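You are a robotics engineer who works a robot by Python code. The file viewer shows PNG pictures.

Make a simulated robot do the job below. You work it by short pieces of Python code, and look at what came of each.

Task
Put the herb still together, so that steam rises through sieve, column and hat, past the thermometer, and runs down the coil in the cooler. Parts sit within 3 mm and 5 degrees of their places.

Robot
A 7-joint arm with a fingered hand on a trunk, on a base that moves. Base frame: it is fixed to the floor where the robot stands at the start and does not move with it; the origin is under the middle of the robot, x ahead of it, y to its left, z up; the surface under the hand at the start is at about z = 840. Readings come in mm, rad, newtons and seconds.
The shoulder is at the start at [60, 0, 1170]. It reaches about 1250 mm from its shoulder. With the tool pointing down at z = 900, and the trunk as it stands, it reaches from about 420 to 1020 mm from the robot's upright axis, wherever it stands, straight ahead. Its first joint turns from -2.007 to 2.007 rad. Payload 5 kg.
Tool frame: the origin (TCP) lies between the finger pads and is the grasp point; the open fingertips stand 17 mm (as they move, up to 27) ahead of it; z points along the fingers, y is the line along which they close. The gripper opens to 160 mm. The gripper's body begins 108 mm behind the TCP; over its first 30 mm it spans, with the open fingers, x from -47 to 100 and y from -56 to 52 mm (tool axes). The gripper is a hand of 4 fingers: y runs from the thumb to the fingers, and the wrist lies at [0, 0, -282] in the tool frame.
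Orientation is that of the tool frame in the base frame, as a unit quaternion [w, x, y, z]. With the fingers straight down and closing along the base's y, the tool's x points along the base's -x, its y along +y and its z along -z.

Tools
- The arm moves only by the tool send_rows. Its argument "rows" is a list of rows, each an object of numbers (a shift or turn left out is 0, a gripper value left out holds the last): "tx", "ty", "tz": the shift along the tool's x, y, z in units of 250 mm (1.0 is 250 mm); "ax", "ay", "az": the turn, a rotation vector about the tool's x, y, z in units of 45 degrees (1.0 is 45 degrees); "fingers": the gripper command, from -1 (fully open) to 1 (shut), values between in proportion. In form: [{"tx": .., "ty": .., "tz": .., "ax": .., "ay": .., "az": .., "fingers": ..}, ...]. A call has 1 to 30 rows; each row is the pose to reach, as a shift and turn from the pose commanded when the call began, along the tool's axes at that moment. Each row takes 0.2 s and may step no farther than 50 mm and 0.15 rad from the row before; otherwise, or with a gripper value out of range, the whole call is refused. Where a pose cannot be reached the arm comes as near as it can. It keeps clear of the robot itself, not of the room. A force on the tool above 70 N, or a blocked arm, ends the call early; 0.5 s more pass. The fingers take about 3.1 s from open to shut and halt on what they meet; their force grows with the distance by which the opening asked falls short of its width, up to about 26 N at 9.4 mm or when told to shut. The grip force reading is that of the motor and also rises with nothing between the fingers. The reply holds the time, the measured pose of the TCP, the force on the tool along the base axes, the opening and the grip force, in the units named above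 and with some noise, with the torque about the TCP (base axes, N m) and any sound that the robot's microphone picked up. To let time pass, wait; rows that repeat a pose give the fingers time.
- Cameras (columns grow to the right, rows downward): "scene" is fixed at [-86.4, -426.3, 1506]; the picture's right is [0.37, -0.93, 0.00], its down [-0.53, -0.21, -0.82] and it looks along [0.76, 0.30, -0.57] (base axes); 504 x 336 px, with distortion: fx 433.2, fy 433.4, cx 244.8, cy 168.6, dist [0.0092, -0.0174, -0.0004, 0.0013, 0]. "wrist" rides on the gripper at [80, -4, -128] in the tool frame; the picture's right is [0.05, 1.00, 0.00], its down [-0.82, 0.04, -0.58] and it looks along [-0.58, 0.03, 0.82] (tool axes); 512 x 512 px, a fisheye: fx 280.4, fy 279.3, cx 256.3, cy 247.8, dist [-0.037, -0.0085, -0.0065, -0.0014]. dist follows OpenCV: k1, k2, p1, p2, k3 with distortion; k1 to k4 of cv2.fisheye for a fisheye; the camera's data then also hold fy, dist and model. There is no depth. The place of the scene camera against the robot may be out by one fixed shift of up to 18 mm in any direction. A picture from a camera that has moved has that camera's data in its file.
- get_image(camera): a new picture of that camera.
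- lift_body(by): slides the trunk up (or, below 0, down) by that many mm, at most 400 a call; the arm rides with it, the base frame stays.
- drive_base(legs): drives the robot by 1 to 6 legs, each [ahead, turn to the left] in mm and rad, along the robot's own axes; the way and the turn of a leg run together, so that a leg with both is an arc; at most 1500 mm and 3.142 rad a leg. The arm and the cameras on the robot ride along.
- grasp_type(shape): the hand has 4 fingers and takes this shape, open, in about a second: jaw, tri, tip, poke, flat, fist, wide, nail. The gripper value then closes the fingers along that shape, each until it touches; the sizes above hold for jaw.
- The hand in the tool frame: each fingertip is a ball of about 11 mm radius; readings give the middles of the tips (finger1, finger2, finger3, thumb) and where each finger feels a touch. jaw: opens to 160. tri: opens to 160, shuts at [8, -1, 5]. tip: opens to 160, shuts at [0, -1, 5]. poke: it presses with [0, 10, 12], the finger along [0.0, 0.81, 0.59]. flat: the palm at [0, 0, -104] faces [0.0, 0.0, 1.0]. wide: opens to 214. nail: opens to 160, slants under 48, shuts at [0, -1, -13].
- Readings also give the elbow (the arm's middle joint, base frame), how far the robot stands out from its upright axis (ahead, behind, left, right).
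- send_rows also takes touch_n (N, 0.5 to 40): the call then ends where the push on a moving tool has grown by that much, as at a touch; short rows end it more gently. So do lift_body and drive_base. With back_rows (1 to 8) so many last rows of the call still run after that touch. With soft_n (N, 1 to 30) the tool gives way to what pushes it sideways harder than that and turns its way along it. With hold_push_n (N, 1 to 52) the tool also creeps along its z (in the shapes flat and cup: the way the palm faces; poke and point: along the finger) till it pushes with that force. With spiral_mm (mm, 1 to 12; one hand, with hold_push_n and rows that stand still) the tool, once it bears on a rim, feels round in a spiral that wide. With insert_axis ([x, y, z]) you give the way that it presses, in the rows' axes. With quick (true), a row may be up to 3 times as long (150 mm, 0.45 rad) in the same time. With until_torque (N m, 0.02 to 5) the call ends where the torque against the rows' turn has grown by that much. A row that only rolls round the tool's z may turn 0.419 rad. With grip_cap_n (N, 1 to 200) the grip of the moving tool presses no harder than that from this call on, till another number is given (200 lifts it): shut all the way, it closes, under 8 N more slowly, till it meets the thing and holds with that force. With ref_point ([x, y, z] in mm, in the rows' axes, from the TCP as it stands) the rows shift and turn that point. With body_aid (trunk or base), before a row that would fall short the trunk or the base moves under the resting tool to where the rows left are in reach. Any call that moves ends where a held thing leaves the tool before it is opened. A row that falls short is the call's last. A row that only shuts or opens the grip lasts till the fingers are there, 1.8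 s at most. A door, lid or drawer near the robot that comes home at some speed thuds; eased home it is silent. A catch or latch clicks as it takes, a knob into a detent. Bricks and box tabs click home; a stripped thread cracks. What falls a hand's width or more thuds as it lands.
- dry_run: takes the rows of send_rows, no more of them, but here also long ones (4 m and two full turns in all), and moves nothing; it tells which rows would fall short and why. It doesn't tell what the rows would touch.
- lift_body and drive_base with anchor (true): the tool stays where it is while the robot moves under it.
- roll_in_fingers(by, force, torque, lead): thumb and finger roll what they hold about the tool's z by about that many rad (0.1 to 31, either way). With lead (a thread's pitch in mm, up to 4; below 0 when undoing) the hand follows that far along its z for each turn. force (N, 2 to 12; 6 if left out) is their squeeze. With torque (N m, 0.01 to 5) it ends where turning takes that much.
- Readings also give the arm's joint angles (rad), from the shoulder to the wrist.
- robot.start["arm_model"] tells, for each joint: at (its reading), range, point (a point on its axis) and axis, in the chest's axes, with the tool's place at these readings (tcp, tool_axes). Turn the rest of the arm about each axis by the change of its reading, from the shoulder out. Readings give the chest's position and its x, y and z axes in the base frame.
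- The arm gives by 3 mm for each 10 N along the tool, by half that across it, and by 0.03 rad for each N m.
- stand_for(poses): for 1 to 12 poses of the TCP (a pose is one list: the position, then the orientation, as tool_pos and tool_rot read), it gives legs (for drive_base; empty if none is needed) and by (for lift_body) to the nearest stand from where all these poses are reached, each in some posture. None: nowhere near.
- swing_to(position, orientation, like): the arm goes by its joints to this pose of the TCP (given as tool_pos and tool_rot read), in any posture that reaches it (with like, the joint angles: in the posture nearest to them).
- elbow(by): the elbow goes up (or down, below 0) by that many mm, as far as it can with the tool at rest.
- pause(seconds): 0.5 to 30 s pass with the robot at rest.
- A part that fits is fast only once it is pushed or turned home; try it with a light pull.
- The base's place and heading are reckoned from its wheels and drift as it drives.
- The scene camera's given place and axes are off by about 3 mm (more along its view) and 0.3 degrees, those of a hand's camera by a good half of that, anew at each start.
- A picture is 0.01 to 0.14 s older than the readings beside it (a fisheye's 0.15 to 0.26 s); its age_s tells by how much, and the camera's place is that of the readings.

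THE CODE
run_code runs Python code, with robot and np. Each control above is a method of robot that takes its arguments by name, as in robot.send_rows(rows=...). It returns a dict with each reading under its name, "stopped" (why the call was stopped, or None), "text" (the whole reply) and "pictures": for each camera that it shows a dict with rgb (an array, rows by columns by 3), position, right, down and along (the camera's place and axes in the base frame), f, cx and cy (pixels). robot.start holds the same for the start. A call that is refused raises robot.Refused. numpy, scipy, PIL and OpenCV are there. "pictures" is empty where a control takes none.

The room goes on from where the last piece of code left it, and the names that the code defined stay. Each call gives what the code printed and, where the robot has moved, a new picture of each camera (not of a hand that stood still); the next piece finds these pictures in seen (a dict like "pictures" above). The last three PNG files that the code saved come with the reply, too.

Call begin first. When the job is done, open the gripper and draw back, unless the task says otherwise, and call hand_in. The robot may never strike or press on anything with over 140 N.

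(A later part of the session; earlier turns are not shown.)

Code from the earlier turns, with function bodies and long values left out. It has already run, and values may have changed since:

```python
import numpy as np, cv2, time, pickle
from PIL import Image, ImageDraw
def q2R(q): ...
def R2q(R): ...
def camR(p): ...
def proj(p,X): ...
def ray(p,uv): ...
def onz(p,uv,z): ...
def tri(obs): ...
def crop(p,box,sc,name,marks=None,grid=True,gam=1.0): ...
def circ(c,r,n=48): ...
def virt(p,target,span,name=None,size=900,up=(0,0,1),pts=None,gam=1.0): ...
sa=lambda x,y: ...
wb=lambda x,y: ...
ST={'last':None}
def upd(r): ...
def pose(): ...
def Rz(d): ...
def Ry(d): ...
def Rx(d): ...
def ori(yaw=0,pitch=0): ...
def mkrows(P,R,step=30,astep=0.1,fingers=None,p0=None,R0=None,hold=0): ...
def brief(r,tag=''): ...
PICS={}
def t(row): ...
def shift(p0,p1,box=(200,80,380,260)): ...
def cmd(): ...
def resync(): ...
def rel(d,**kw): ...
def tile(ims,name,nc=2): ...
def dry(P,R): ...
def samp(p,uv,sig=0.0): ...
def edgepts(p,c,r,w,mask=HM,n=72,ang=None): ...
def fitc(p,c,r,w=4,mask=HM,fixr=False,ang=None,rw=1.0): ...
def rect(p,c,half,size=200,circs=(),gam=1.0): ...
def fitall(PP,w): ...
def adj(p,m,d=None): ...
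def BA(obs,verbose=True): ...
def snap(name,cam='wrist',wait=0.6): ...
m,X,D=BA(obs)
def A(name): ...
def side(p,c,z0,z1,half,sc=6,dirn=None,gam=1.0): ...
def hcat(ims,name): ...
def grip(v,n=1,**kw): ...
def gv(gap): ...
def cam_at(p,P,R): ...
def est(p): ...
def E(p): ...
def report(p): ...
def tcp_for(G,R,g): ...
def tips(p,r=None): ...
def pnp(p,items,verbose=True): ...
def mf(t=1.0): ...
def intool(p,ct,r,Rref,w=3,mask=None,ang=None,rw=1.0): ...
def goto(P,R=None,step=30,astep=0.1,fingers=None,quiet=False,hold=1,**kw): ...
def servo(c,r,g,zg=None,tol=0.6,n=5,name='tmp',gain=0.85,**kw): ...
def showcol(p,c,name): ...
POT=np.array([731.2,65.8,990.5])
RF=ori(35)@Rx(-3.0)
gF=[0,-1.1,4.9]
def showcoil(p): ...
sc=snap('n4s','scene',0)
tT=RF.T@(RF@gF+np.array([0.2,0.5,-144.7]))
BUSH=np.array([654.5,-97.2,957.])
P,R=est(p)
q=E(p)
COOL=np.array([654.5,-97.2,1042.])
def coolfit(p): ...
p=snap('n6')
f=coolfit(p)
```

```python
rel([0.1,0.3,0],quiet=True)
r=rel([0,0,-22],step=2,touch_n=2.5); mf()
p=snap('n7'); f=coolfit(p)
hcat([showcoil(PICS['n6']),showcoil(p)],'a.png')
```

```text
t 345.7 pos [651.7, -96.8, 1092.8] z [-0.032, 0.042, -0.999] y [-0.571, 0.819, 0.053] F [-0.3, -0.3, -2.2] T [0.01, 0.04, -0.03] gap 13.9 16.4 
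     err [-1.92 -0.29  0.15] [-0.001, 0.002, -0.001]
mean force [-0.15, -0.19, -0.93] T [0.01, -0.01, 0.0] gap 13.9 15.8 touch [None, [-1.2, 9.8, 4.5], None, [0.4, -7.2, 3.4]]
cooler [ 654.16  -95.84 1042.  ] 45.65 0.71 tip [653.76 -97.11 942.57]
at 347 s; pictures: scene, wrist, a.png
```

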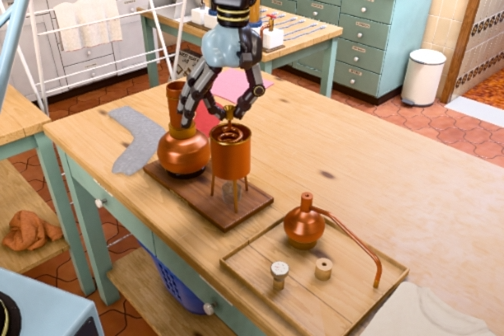

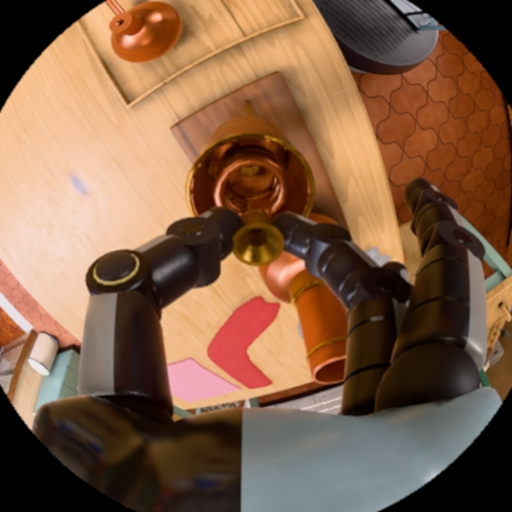

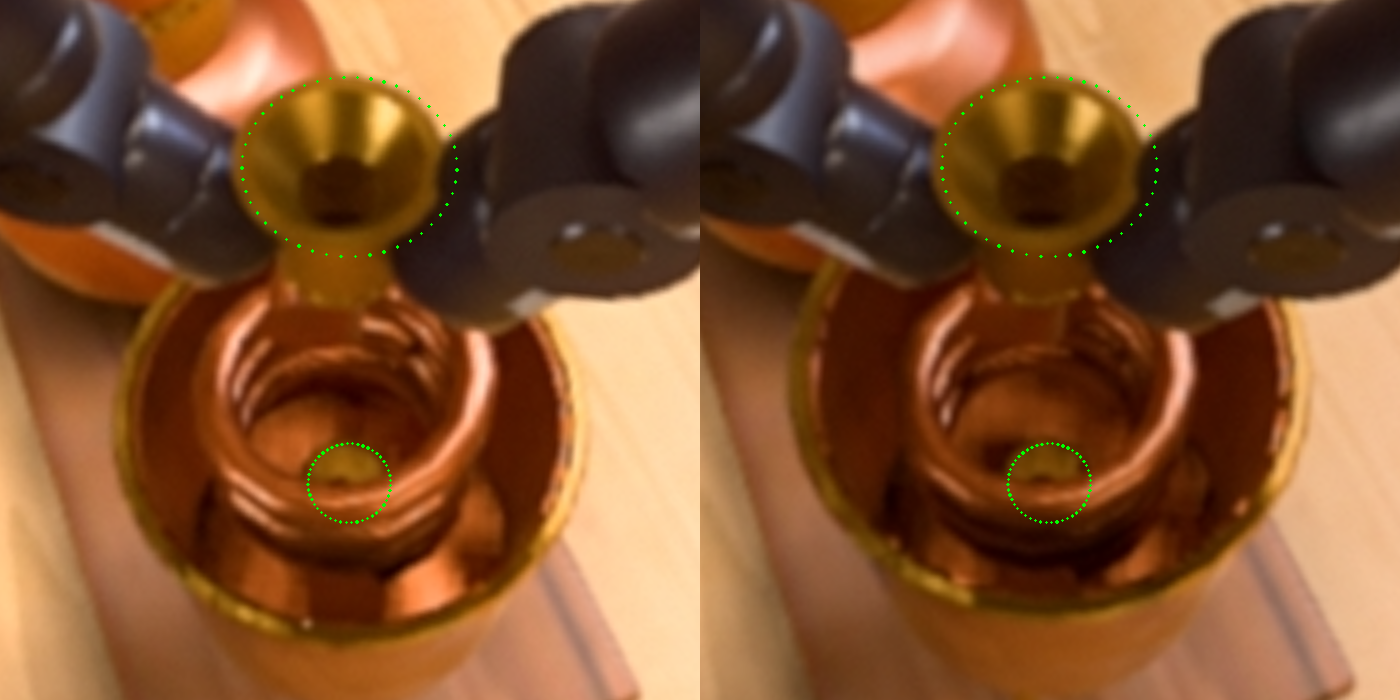

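```python
r=rel([0.2,0.2,-19],step=1.5,touch_n=3); mf()
p=snap('n8'); f=coolfit(p)
hcat([showcoil(PICS['n7']),showcoil(p)],'a.png')
```

```text
t 349.6 pos [653.9, -97.7, 1081.9] z [-0.032, 0.042, -0.999] y [-0.571, 0.819, 0.053] F [-0.5, 0.4, -0.4] T [-0.03, -0.01, 0.02] gap 13.8 16.1 STOP:stopped in row 9: the force on the tool changed by as much as was asked; the commanded pose now lies on the row's line, as far along as the tool got
     err [ 0.17 -1.3  -0.01] [-0.001, 0.002, -0.001]
mean force [0.06, -0.09, 0.5] T [0.01, -0.03, -0.03] gap 13.8 16.3 touch [None, [-0.6, 9.7, 4.7], None, [0.2, -8.6, 3.1]]
cooler [ 656.97  -95.71 1042.  ] 46.26 0.79 tip [656.09 -98.3  933.28]
at 351 s; pictures: scene, wrist, a.png
```

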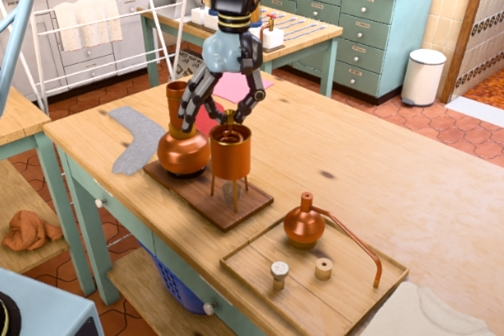

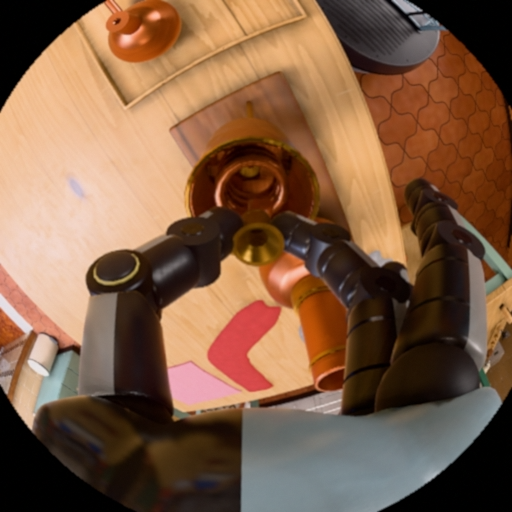

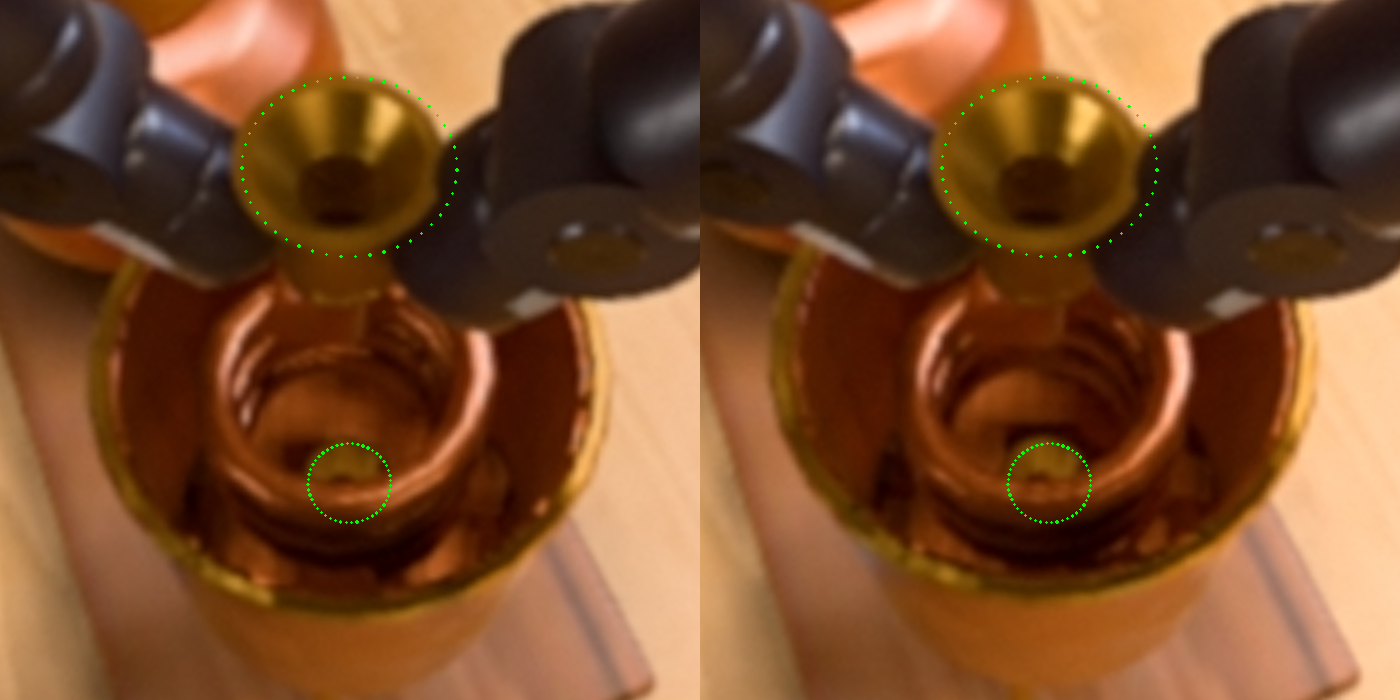

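```python
for i in range(3):
    r=rel([0,0,-0.8],step=1); f=mf()
    if f[2]>3.5: break
p=snap('n9'); f=coolfit(p)
hcat([showcoil(PICS['n8']),showcoil(p)],'a.png')
```

```text
t 351.7 pos [653.6, -97.6, 1081.9] z [-0.027, 0.04, -0.999] y [-0.57, 0.82, 0.048] F [0.6, -0.6, 2.9] T [0.01, -0.01, -0.01] gap 13.8 15.8 
     err [-0.13 -1.2   0.79] [-0.003, -0.003, -0.003]
mean force [0.21, -0.15, 2.38] T [0.0, 0.01, 0.02] gap 13.8 16.0 touch [None, [-1.8, 9.8, 4.9], None, [-0.9, -8.0, 3.7]]
 t 353.6 pos [653.6, -97.4, 1081.8] z [-0.027, 0.04, -0.999] y [-0.572, 0.819, 0.048] F [-0.1, -0.9, 3.3] T [0.01, 0.02, -0.03] gap 13.8 16.2 
     err [-0.13 -1.    1.49] [-0.003, -0.003, -0.002]
mean force [0.25, -0.21, 3.14] T [-0.04, 0.03, 0.0] gap 13.8 15.7 touch [None, [-1.2, 9.6, 4.7], None, [-0.5, -8.2, 4.1]]
 t 355.1 pos [653.7, -97.4, 1081.5] z [-0.027, 0.04, -0.999] y [-0.572, 0.819, 0.048] F [-0.9, -0.2, 4.5] T [0.0, 0.03, 0.03] gap 13.9 15.7 
     err [-0.03 -1.    1.99] [-0.003, -0.003, -0.002]
mean force [0.17, -0.11, 5.1] T [-0.01, 0.04, 0.01] gap 13.9 16.0 touch [None, [-1.5, 9.4, 4.9], None, [0.3, -8.7, 3.9]]
cooler [ 654.74  -96.64 1042.  ] 45.89 0.73 tip [654.3  -97.98 932.19]
at 357 s; pictures: scene, wrist, a.png
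```

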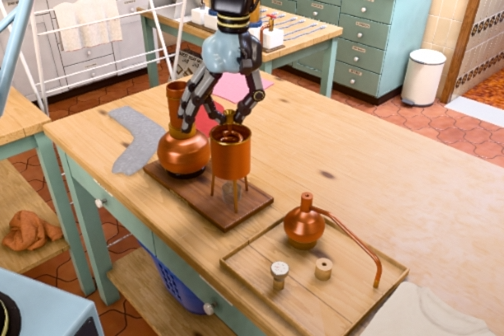

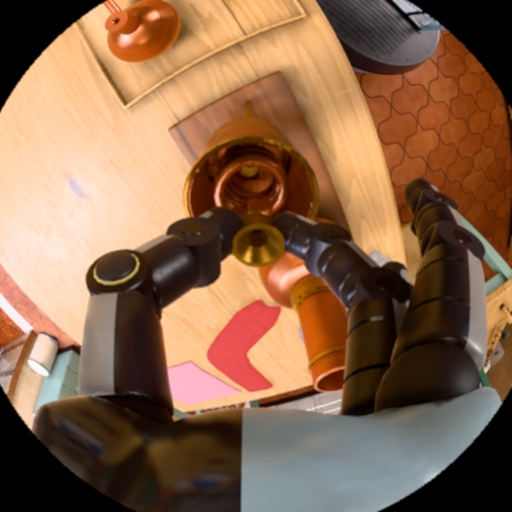

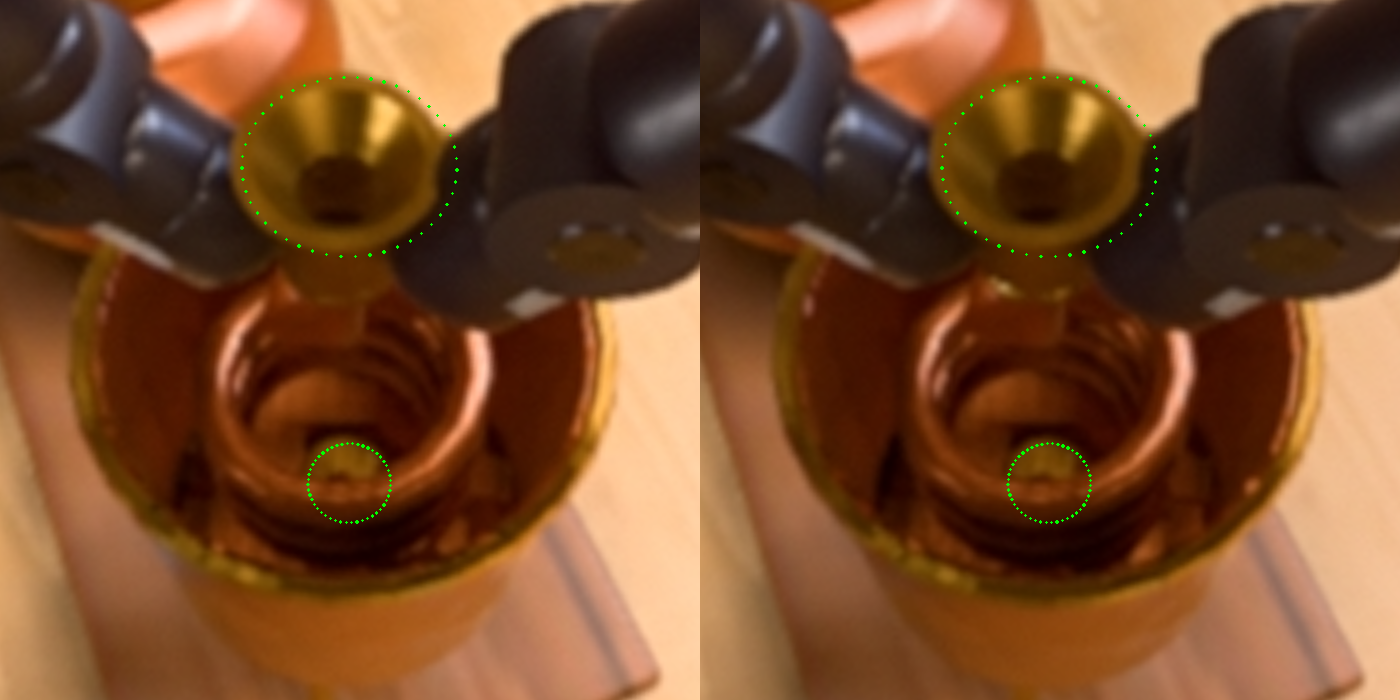

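```python
rel([0,0,1.8],step=1); mf()
r=grip(gv(26),3); r=grip(gv(52),3); brief(r)
p=snap('n10')
rel([0,0,50],step=8,touch_n=4)
goto([680,-80,1170],ori(35),quiet=True); snap('g0')
goto([720,-52,1170],ori(35),quiet=True); snap('g1')
goto([760,-45,1170],ori(-25),quiet=True); snap('g2')
goto([700,-15,1170],ori(-25),quiet=True); snap('g3')
goto([670,-70,1170],ori(-115),quiet=True); snap('g4')
goto([700,0,1170],ori(-115),quiet=True); snap('g5')
goto([700,0,1170],ori(-25),quiet=True)
F2=np.array([654.5,-97.2,1092.5]); C2=np.array([730.3,66.4,1091.5])
ims=[];ob={'fun':[],'col':[]}
for k in ['g0','g1','g2','g3','g4','g5']:
    q=E(k); f=fitc(q,F2,10.7,w=3,mask=None,rw=0.5); g=fitc(q,C2,24.7,w=3,mask=None,rw=0.5); print(k,f,g)
    ims+= [rect(q,F2,20,250,[(f[0],f[1])] if f else []),rect(q,C2,36,250,[(g[0],g[1])] if g else [])]
tile(ims,'a.png',4)
```

```text
t 357.4 pos [653.7, -97.4, 1082.0] z [-0.03, 0.043, -0.999] y [-0.57, 0.82, 0.052] F [0.9, 0.1, 1.9] T [0.01, 0.02, -0.02] gap 13.8 15.9 
     err [-0.03 -1.    0.69] [-0.0, 0.0, -0.003]
mean force [0.01, -0.29, 1.69] T [-0.01, -0.02, 0.03] gap 13.8 16.6 touch [None, [-1.4, 10.3, 5.5], None, [0.8, -7.3, 4.4]]
 t 361.6 pos [653.8, -97.4, 1081.4] z [-0.03, 0.043, -0.999] y [-0.57, 0.82, 0.052] F [-0.4, 0.2, -0.5] T [0.01, 0.05, -0.01] gap 51.4 0.2 
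 t 364.7 pos [655.0, -98.6, 1131.5] z [-0.03, 0.043, -0.999] y [-0.57, 0.82, 0.052] F [0.1, -0.7, 0.1] T [-0.06, 0.02, 0.01] gap 51.4 0.1 
     err [ 1.27 -2.2   0.19] [-0.0, 0.0, -0.003]
g0 (array([ 656.16,  -94.2 , 1092.5 ]), np.float64(10.31875), np.float64(0.5622982406490584), np.float64(1.0)) (array([ 731.46,   67.85, 1091.5 ]), np.float64(24.25), np.float64(0.8758732594475066), np.float64(1.0))
g1 (array([ 654.05,  -97.16, 1092.5 ]), np.float64(10.799999999999999), np.float64(0.7971784428068344), np.float64(1.0)) (array([ 732.46,   68.4 , 1091.5 ]), np.float64(24.05), np.float64(0.6053217339999184), np.float64(1.0))
g2 (array([ 654.41,  -97.7 , 1092.5 ]), np.float64(10.75), np.float64(0.7531584884736682), np.float64(1.0)) (array([ 730.79,   66.86, 1091.5 ]), np.float64(25.025), np.float64(0.7867671083891804), np.float64(1.0))
g3 (array([ 653.23,  -98.4 , 1092.5 ]), np.float64(10.75), np.float64(0.832940212756784), np.float64(1.0)) (array([ 730.57,   66.3 , 1091.5 ]), np.float64(25.15), np.float64(0.7264656841084345), np.float64(1.0))
g4 (array([ 654.14,  -97.23, 1092.5 ]), np.float64(10.81875), np.float64(0.6863070258131165), np.float64(1.0)) None
g5 (array([ 654.48,  -96.35, 1092.5 ]), np.float64(10.524999999999999), np.float64(0.7769775252242137), np.float64(1.0)) (array([ 730.94,   67.08, 1091.5 ]), np.float64(24.70625), np.float64(0.9317087854802444), np.float64(1.0))
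at 383 s; pictures: scene, wrist, a.png
```

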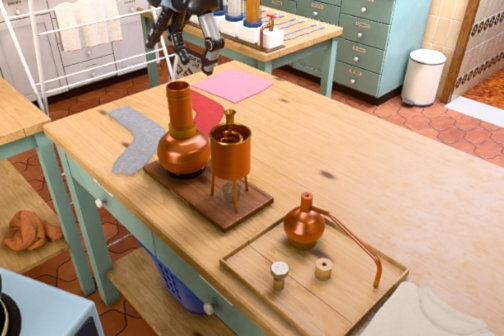

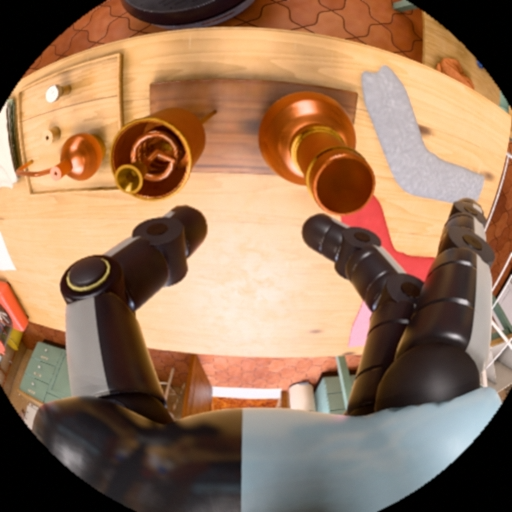

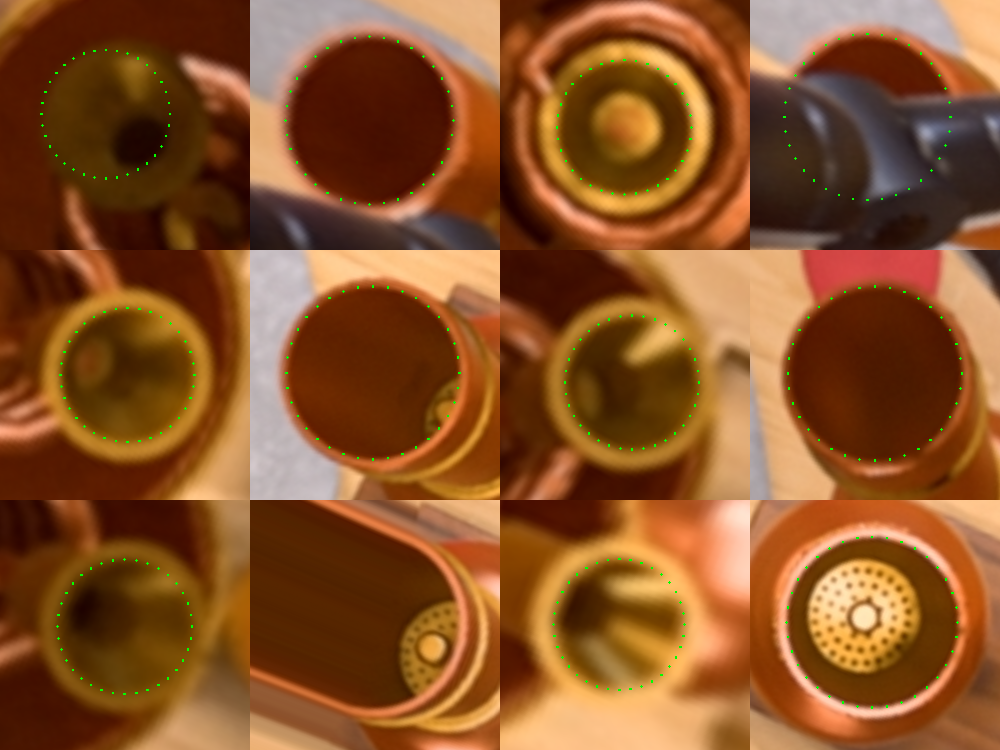

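```python
HAT=np.array([600.6,-286.8,968.5])
TIP=np.array([600.6,-286.8,846])+182*np.array([np.cos(np.radians(-115)),np.sin(np.radians(-115)),0]); print(TIP)
vs=['c4','c5','n1','n2','n4','e4','e6','e7','s1','k1']
ims=[]
for v in vs:
    q=A(v) if v in D or v[0]=='c' else E(v)
    im=side(q,TIP,835,905,18,8); ImageDraw.Draw(im).text((100,20),v+' %.0f'%np.degrees(np.arctan2(*(TIP-q['position'])[1::-1])),fill=(0,0,255)); ims.append(im)
tile(ims,'a.png',5)
```

```text
[ 523.68 -451.75  846.  ]
at 383 s; pictures: a.png
```

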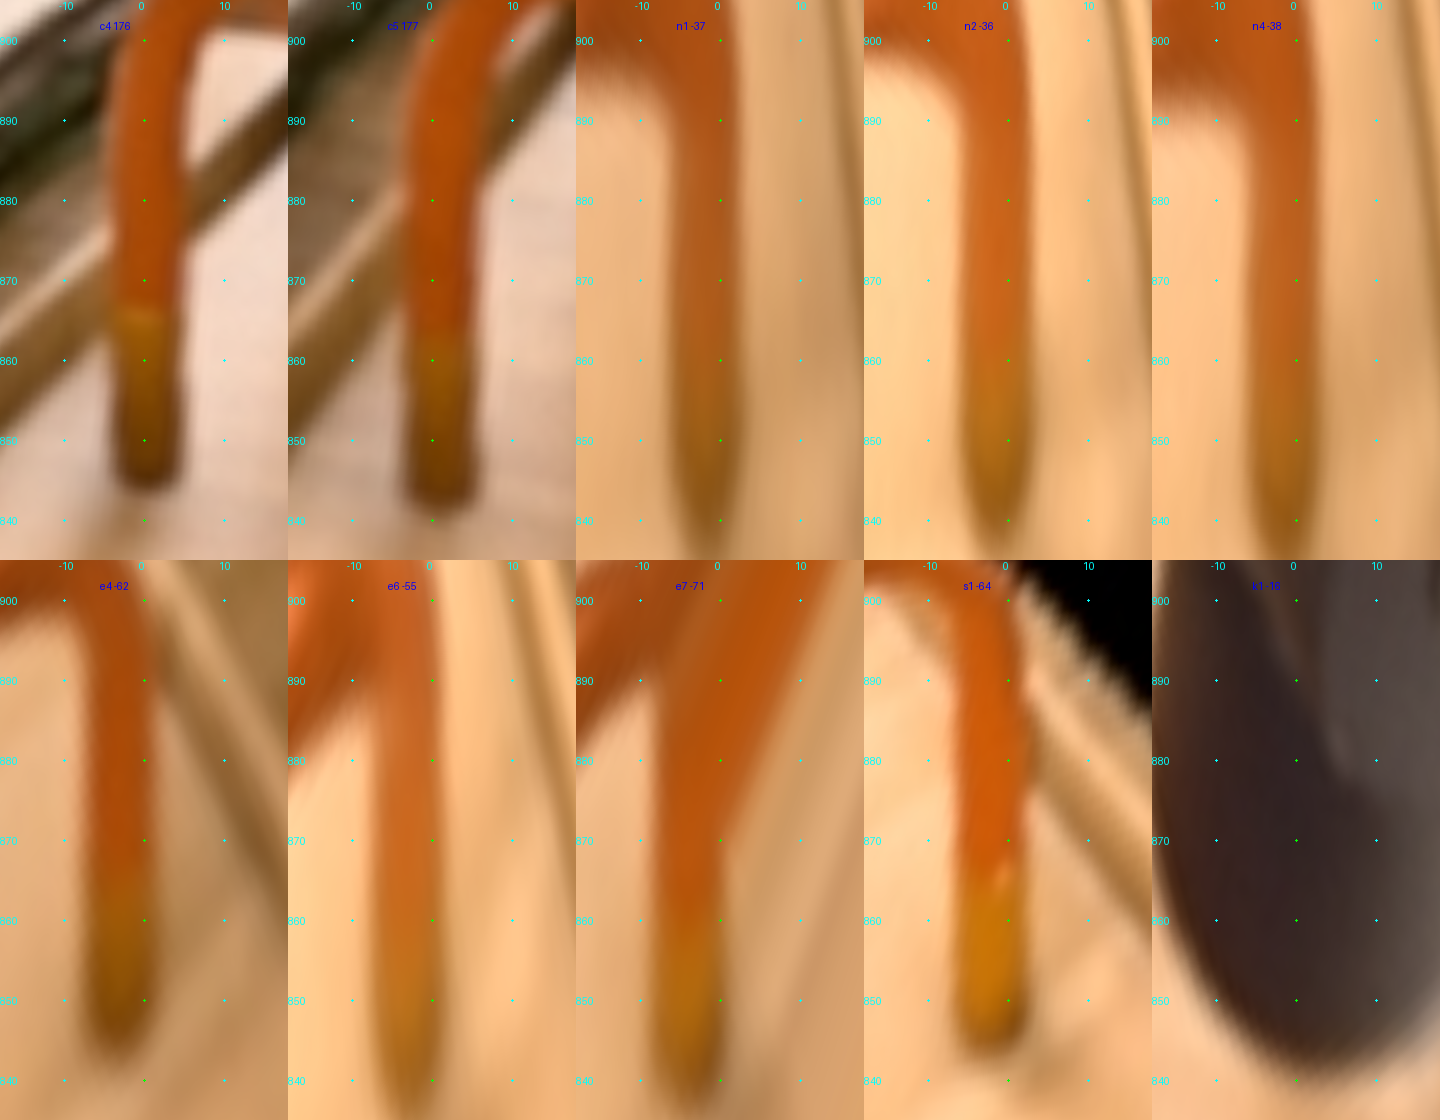

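```python
TIP=np.array([526.6,-451.3,846.])
RH=ori(-95)@Rx(-1.3); gH=[0,-1.3,5]
goto([620,-250,1180],ori(-25),quiet=True)
goto([600.6,-286.8,1120],RH)
upd(robot.grasp_type(shape='jaw')); grip(gv(118),2)
goto(tcp_for([600.6,-286.8,990],RH,gH),RH,step=15)
p=snap('h1'); report(p); q=E(p); print(fitc(q,HAT,12.2,w=3,mask=None)); P,R=est(p); print(P+R@gH); print(ST['last']['fingertips'],ST['last']['elbow'])
```

```text
t 387.8 pos [598.7, -288.0, 1121.4] z [0.023, -0.001, -1.0] y [0.996, -0.089, 0.023] F [-1.1, -0.3, -0.1] T [-0.02, 0.0, 0.02] gap 51.8 0.0 
     err [-1.9 -1.2  1.4] [0.001, -0.0, -0.002]
 t 393.1 pos [600.2, -287.0, 995.4] z [0.02, -0.004, -1.0] y [0.996, -0.089, 0.02] F [0.1, 0.0, -1.3] T [-0.02, -0.02, 0.0] gap 118.1 0.1 
     err [-1.58 -0.1   0.37] [-0.002, 0.003, -0.002]
est [ 601.44 -286.51  995.91] cmd [ 601.78 -286.9   995.03] diff [-0.34  0.4   0.88] rot [-2.6  2.  -0.9]
(array([ 599.43, -286.24,  968.5 ]), np.float64(11.9375), np.float64(0.801026981221146), np.float64(1.0))
[ 600.25 -286.41  990.88]
[[30.1, 69.8, 7.4], [0.7, 69.0, 6.8], [-29.9, 69.3, 7.2], [0.5, -72.4, 5.1]] [300.0, -124.4, 1595.3]
at 394 s; pictures: scene, wrist
```

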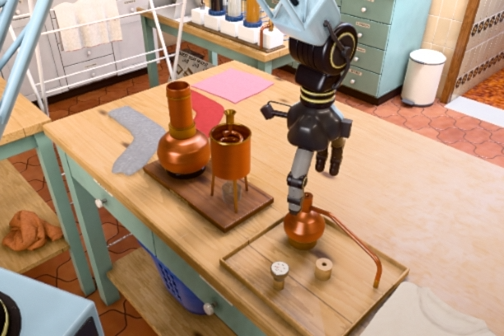

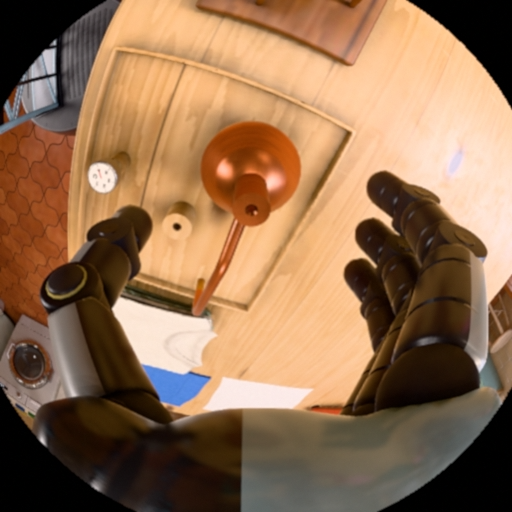

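```python
rel([-0.5,0.1,-60],step=8,touch_n=4)
p=snap('h2'); q=E(p); print(fitc(q,HAT,12.2,w=3,mask=None)); P,R=est(p); print(P+R@gH)
rel([0,0,-42],step=6,touch_n=4)
p=snap('h3'); q=E(p); f=fitc(q,HAT,12.2,w=3,mask=None); print(f); P,R=est(p); print(P+R@gH)
cc=np.array([600.3,-286.6,0])
prof=np.vstack([circ(cc+[0,0,z],r) for z,r in [(968.5,12.2),(889,43),(846,31.5)]]+[circ(TIP,4.5,12),tips(p)])
crop(p,(130,130,380,420),4,'a.png',marks=proj(q,prof));
```

```text
t 396.5 pos [600.8, -288.0, 935.0] z [0.02, -0.007, -1.0] y [0.996, -0.089, 0.02] F [-0.7, -0.3, 0.4] T [-0.01, -0.02, 0.01] gap 118.1 0.1 
     err [-0.48 -1.2  -0.03] [-0.005, 0.003, -0.002]
(array([ 599.7, -286.2,  968.5]), np.float64(11.987499999999999), np.float64(0.874193894358524), np.float64(1.0))
[ 599.6  -287.35  930.32]
 t 399.1 pos [600.8, -287.1, 894.1] z [0.02, -0.007, -1.0] y [0.996, -0.089, 0.02] F [0.1, 0.5, -0.8] T [0.02, 0.0, -0.02] gap 118.1 0.0 
     err [-0.48 -0.3   1.07] [-0.005, 0.003, -0.002]
(array([ 599.81, -289.12,  968.5 ]), np.float64(12.2875), np.float64(0.842332895756985), np.float64(1.0))
[ 599.19 -287.27  889.75]
at 400 s; pictures: scene, wrist, a.png
```

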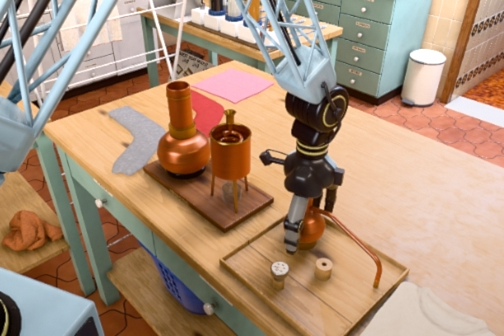

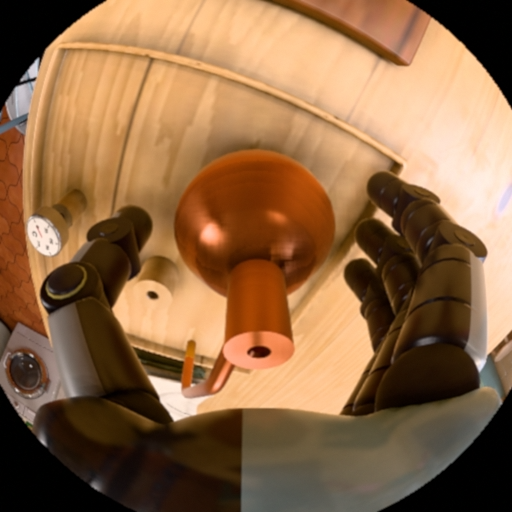

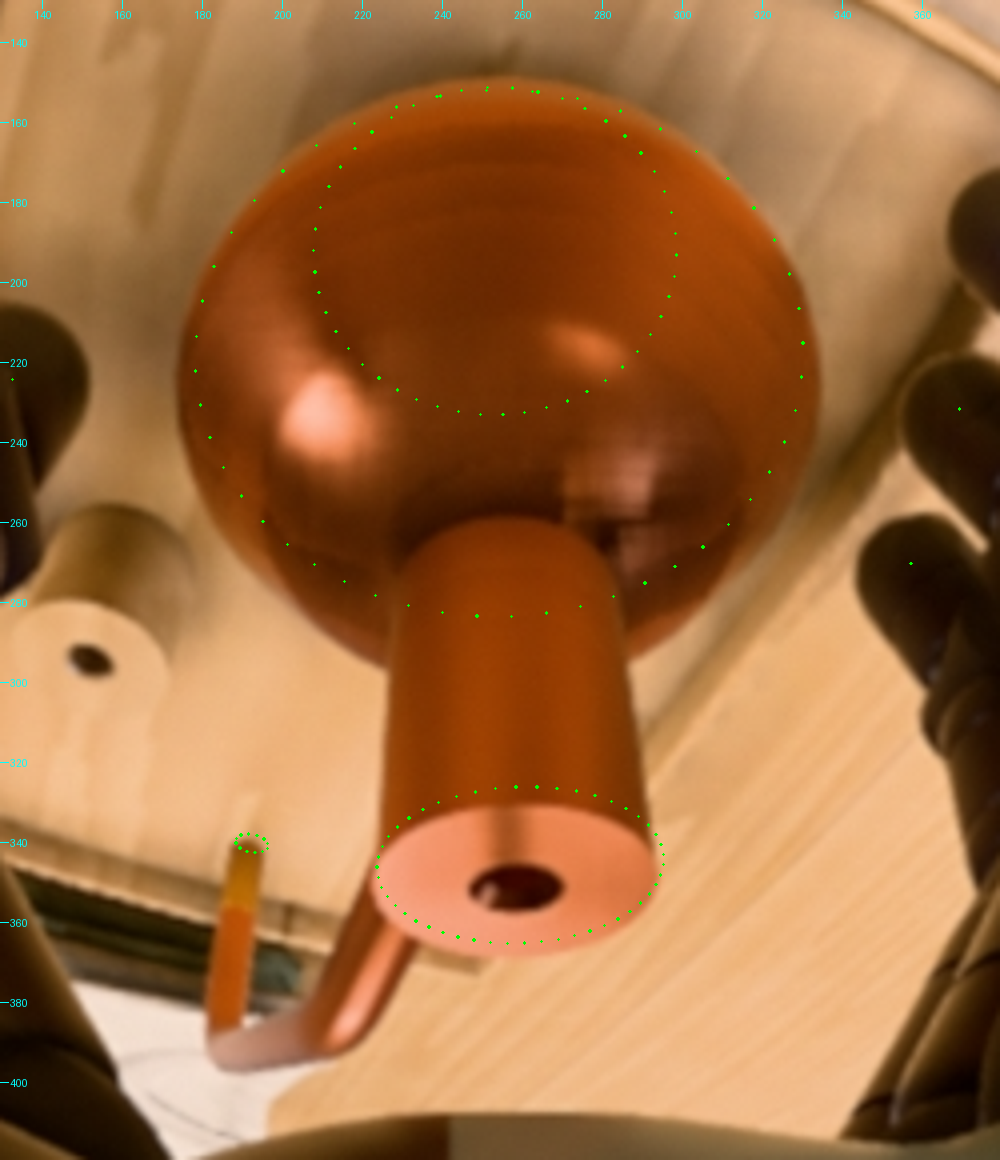

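```python
rel([0.4,0.6,-1.2],quiet=True)
p=snap('h4'); report(p)
r=grip(gv(96),2); brief(r)
r=grip(1,10,grip_cap_n=22); brief(r); print(r['fingertips'],r.get('touch'))
r=grip(1,8); brief(r); print(r['fingertips'],r.get('touch'))
p=snap('h5'); report(p)
a=crop(PICS['h4'],(150,130,370,410),3,None); b=crop(p,(150,130,370,410),3,None); hcat([a,b],'a.png')
print('top',shift(PICS['h4'],p,(232,332,286,366)),'tip',shift(PICS['h4'],p,(180,335,200,375)),'bg',shift(PICS['h4'],p,(60,40,250,110)))
```

```text
est [ 601.47 -286.68  892.41] cmd [ 601.68 -286.2   891.83] diff [-0.22 -0.47  0.58] rot [-1.4  1.9 -0.4]
 t 402.3 pos [601.2, -285.9, 892.8] z [0.02, -0.007, -1.0] y [0.996, -0.089, 0.02] F [1.6, 0.0, -0.3] T [0.05, 0.01, 0.02] gap 95.4 0.0 
 t 405.1 pos [601.2, -285.9, 892.4] z [0.022, -0.004, -1.0] y [0.996, -0.086, 0.023] F [0.0, 0.7, -0.2] T [0.0, -0.06, -0.02] gap 71.4 21.7 
[[30.2, 39.7, 6.0], [0.4, 48.8, 6.3], [-30.1, 38.1, 5.8], [0.2, -53.4, 4.1]] [[27.4, 32.8, 5.8], [1.3, 41.0, 4.8], [-25.9, 31.4, 6.3], [-1.2, -43.7, 4.6]]
 t 406.8 pos [601.2, -285.9, 892.4] z [0.022, -0.004, -1.0] y [0.996, -0.086, 0.023] F [0.4, -0.1, 0.3] T [0.02, -0.1, -0.02] gap 71.4 21.9 
[[30.2, 39.7, 6.0], [0.4, 48.8, 6.3], [-30.1, 38.1, 5.8], [0.2, -53.4, 4.1]] [[27.8, 31.3, 6.4], [0.9, 41.1, 4.6], [-26.6, 32.4, 6.2], [-1.0, -44.0, 3.8]]
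est [ 601.49 -286.73  892.01] cmd [ 601.68 -286.2   891.83] diff [-0.19 -0.52  0.18] rot [-1.4  0.8 -0.4]
top [0.14 1.32] tip [0.41 0.48] bg [-0.4  -0.01]
at 407 s; pictures: scene, wrist, a.png
```

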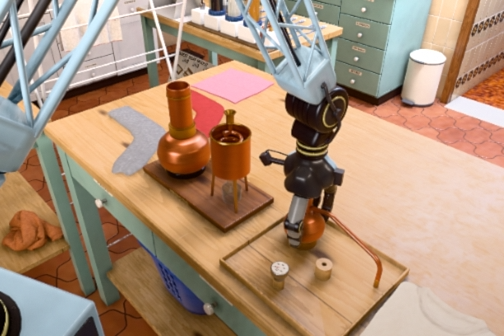

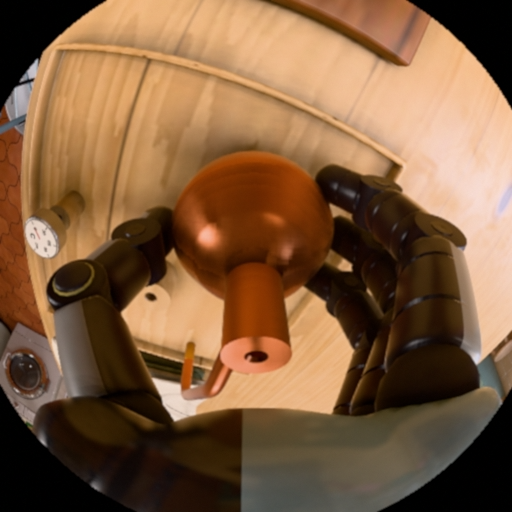

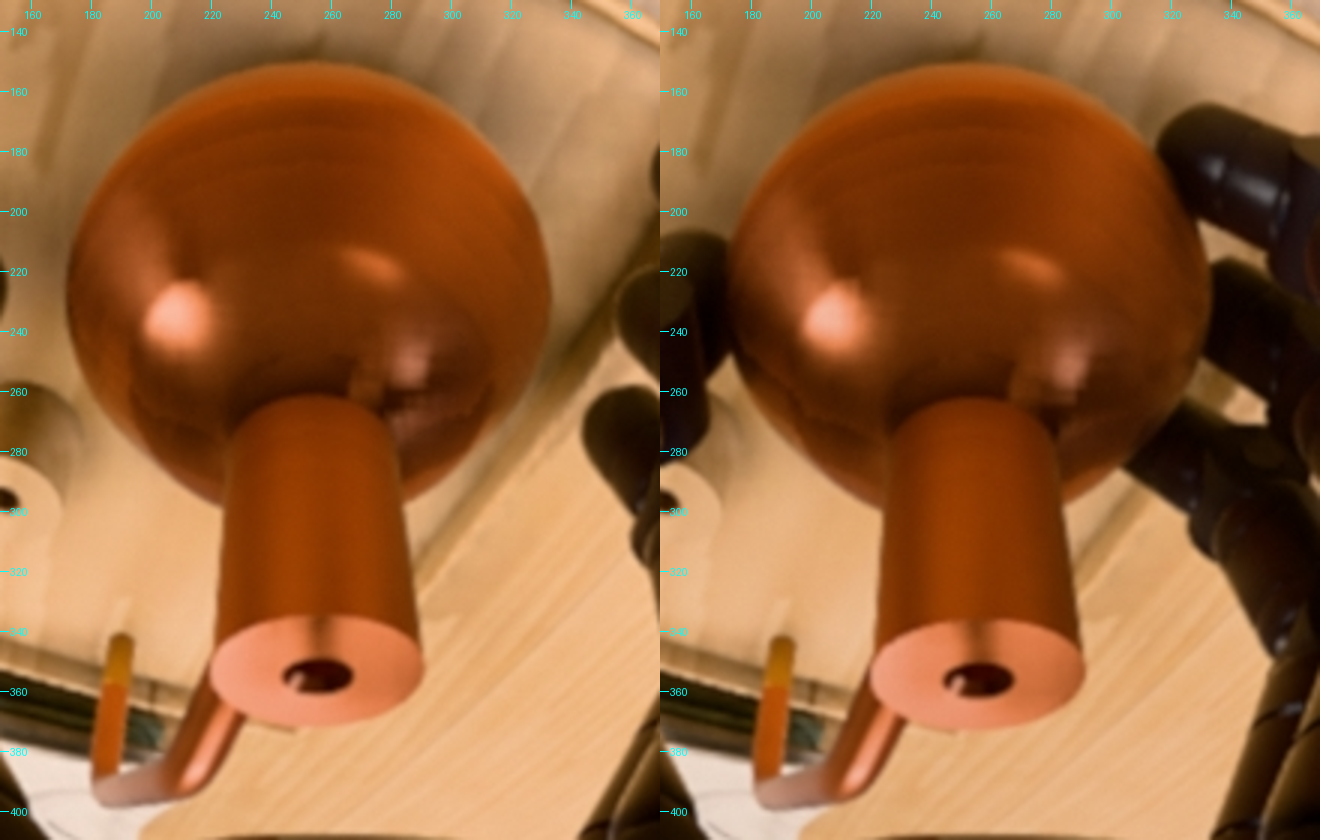

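```python
rel([0,0,25],step=4); mf(2)
p=snap('h6'); report(p)
def hatshift(p,ref='h5'):
    o=[]
    for b in [(234,342,280,368),(183,345,196,372)]:
        try: o.append(shift(PICS[ref],p,b))
        except Exception as e: o.append(None)
    print('top,tip shift',o)
hatshift(p)
a=crop(PICS['h5'],(170,320,300,410),6,None); b=crop(p,(170,320,300,410),6,None); hcat([a,b],'a.png')
```

```text
t 409.2 pos [600.2, -285.6, 917.9] z [0.023, -0.001, -1.0] y [0.996, -0.086, 0.023] F [-0.3, 0.4, -2.7] T [0.03, -0.03, 0.01] gap 71.3 21.7 
     err [-1.48  0.6   1.07] [0.001, 0.0, 0.001]
mean force [-0.13, -0.16, -2.31] T [0.02, -0.02, -0.04] gap 71.3 22.3 touch [[27.1, 31.7, 5.2], [1.7, 41.3, 5.6], [-26.6, 32.5, 6.4], [-0.2, -44.3, 4.3]]
est [ 601.28 -285.66  917.79] cmd [ 601.68 -286.2   916.83] diff [-0.4   0.54  0.96] rot [ 0.4  1.1 -1.4]
top,tip shift [array([0.21, 0.15]), None]
at 412 s; pictures: scene, wrist, a.png
```

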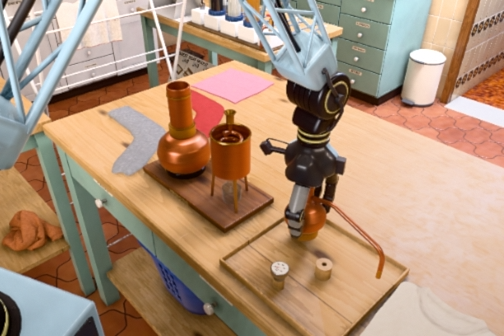

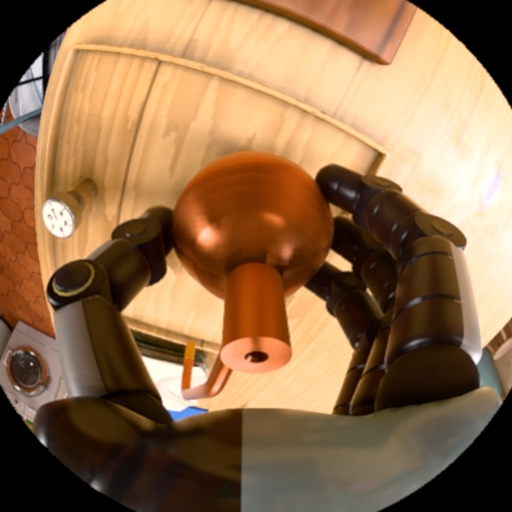

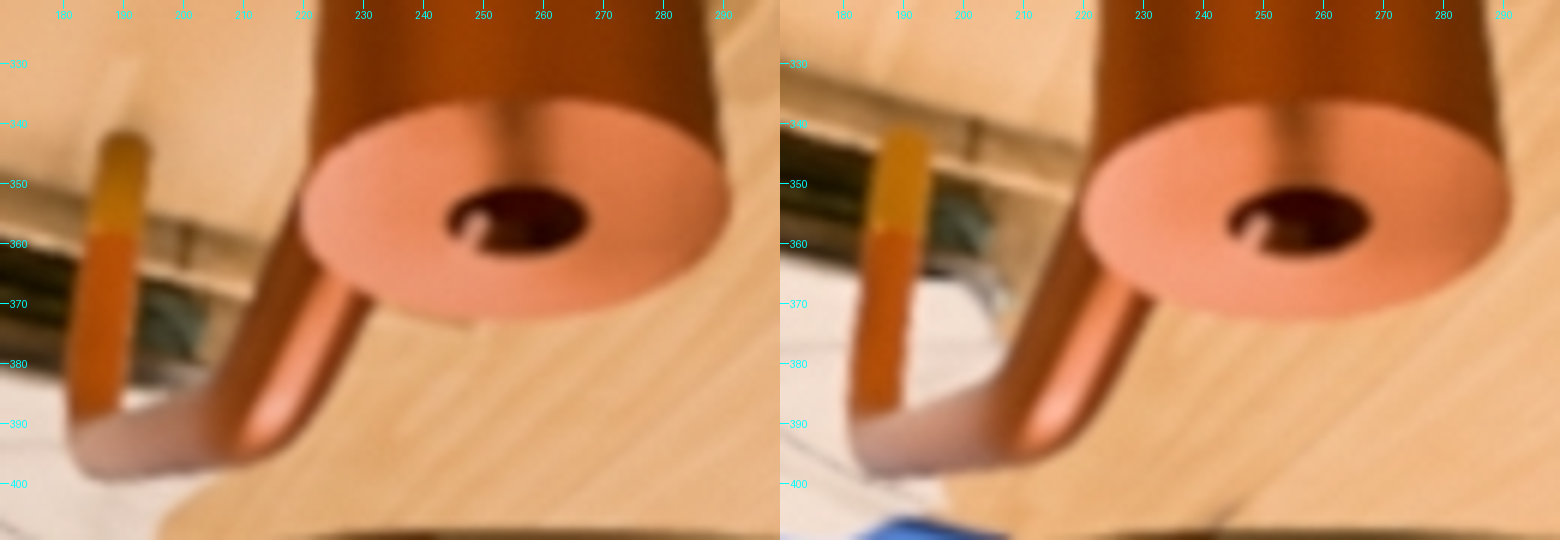

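```python
P5,R5=est(PICS['h5']); q5=E('h5')
print(fitc(q5,HAT,12.2,w=3,mask=None), P5+R5@np.array([0.3,-1.4,5]))
hB=R5.T@(np.array([600.1,-286.9,846])-P5)
ry=ray(q5,(190.5,343.4)); o=q5['position']
# point on the ray at 180.7 mm from the hat's axis
from scipy.optimize import brentq
s=brentq(lambda s: np.linalg.norm((o+s*ry)[:2]-[600.1,-286.9])-180.7,200,400); Tp=o+s*ry; print('tip',Tp,np.degrees(np.arctan2(Tp[1]+286.9,Tp[0]-600.1)))
hT=R5.T@(Tp-P5)
C2=np.array([730.6,66.7,1091.6]); F2=np.array([654.1,-97.4,1092.3])
dyaw=np.degrees(np.arctan2(*(F2-C2)[1::-1])-np.arctan2(Tp[1]+286.9,Tp[0]-600.1)); print('dyaw',dyaw)
RH2=Rz(dyaw)@RH
rel([0,0,270],step=20,quiet=True)
goto(tcp_for([C2[0],C2[1],1140],RH2,hB),RH2,step=20)
p=snap('h7'); report(p); hatshift(p)
def hatrep(p):
    P,R=est(p); print('collar',P+R@hB,'tip',P+R@hT)
hatrep(p); q=E(p)
crop(p,(130,90,380,410),4,'a.png',marks=proj(q,np.vstack([circ(C2,27.6),circ(F2,13.6,24),circ(COOL,45.8),circ(POT,33)])));
```

```text
(array([ 599.86, -287.09,  968.5 ]), np.float64(12.1625), np.float64(0.8249572429315749), np.float64(1.0)) [ 600.23 -286.32  886.98]
tip [ 525.78 -451.61  846.87] -114.2852142290172
dyaw -0.7087379972505161
 t 419.5 pos [731.9, 65.7, 1187.0] z [0.021, -0.005, -1.0] y [0.995, -0.097, 0.021] F [-0.3, -0.3, -1.5] T [0.03, -0.02, 0.0] gap 71.7 21.6 
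     err [-0.06 -1.1   0.99] [-0.003, 0.002, 0.002]
est [ 731.82   66.68 1187.  ] cmd [ 731.96   66.8  1186.01] diff [-0.13 -0.11  0.99] rot [-3.6  2.9  2.5]
top,tip shift [array([-0.5 ,  0.71]), array([-1.75,  9.93])]
collar [ 730.33   66.41 1141.  ] tip [ 654.47  -97.58 1142.41]
at 420 s; pictures: scene, wrist, a.png
```

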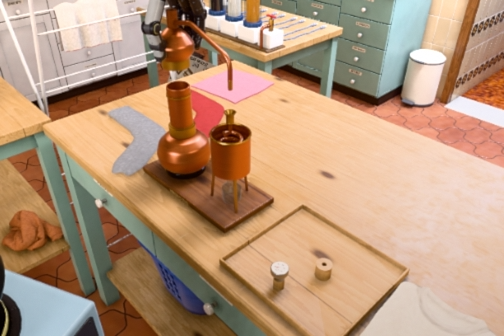

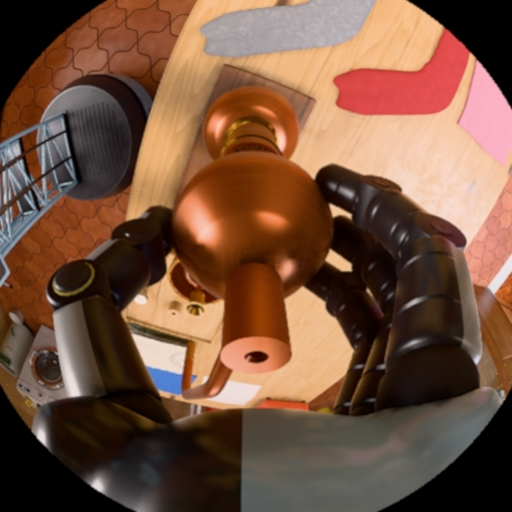

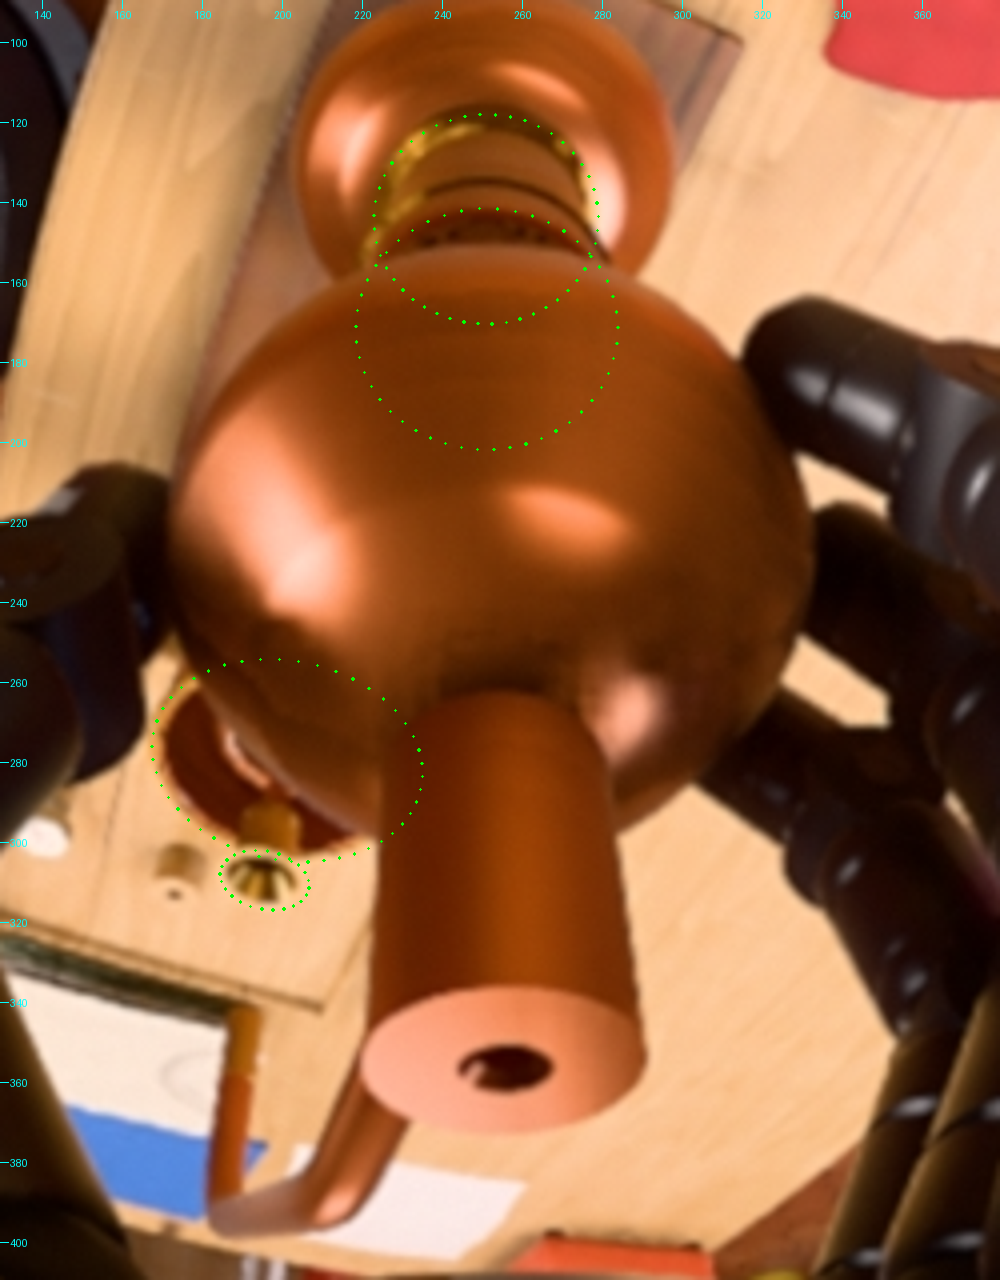

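```python
def potfit(p,yaw): 
    f=fitc(E(p),[POT[0],POT[1],915],69,w=3,mask=None,ang=(yaw+180-85,yaw+180+85),fixr=True); print('pot bulge',f[0],round(f[2],2)); return f
potfit(PICS['h7'],-95)
rel([0.2,0.2,-44],step=5,touch_n=3)
p=snap('h8'); sc=snap('h8s','scene',0); report(p); hatrep(p); potfit(p,-95); q=E(p)
hcat([crop(p,(165,310,230,405),10,None,marks=proj(q,np.vstack([circ(F2,13.6,24)]))),crop(sc,(150,35,260,135),8,None)],'a.png')
```

```text
pot bulge [729.99  66.72 915.  ] 0.79
 t 422.4 pos [731.0, 66.8, 1142.8] z [0.021, -0.002, -1.0] y [0.995, -0.095, 0.021] F [-1.0, -0.6, -2.2] T [0.01, 0.0, -0.02] gap 71.7 22.1 
     err [-1.16 -0.2   0.79] [-0.0, 0.001, 0.005]
est [ 731.91   67.09 1143.33] cmd [ 732.16   67.   1142.01] diff [-0.25  0.09  1.32] rot [-1.9  2.8  3.3]
collar [ 730.42   66.9  1097.33] tip [ 654.68  -97.15 1098.45]
pot bulge [730.09  66.66 915.  ] 0.81
at 423 s; pictures: scene, wrist, a.png
```

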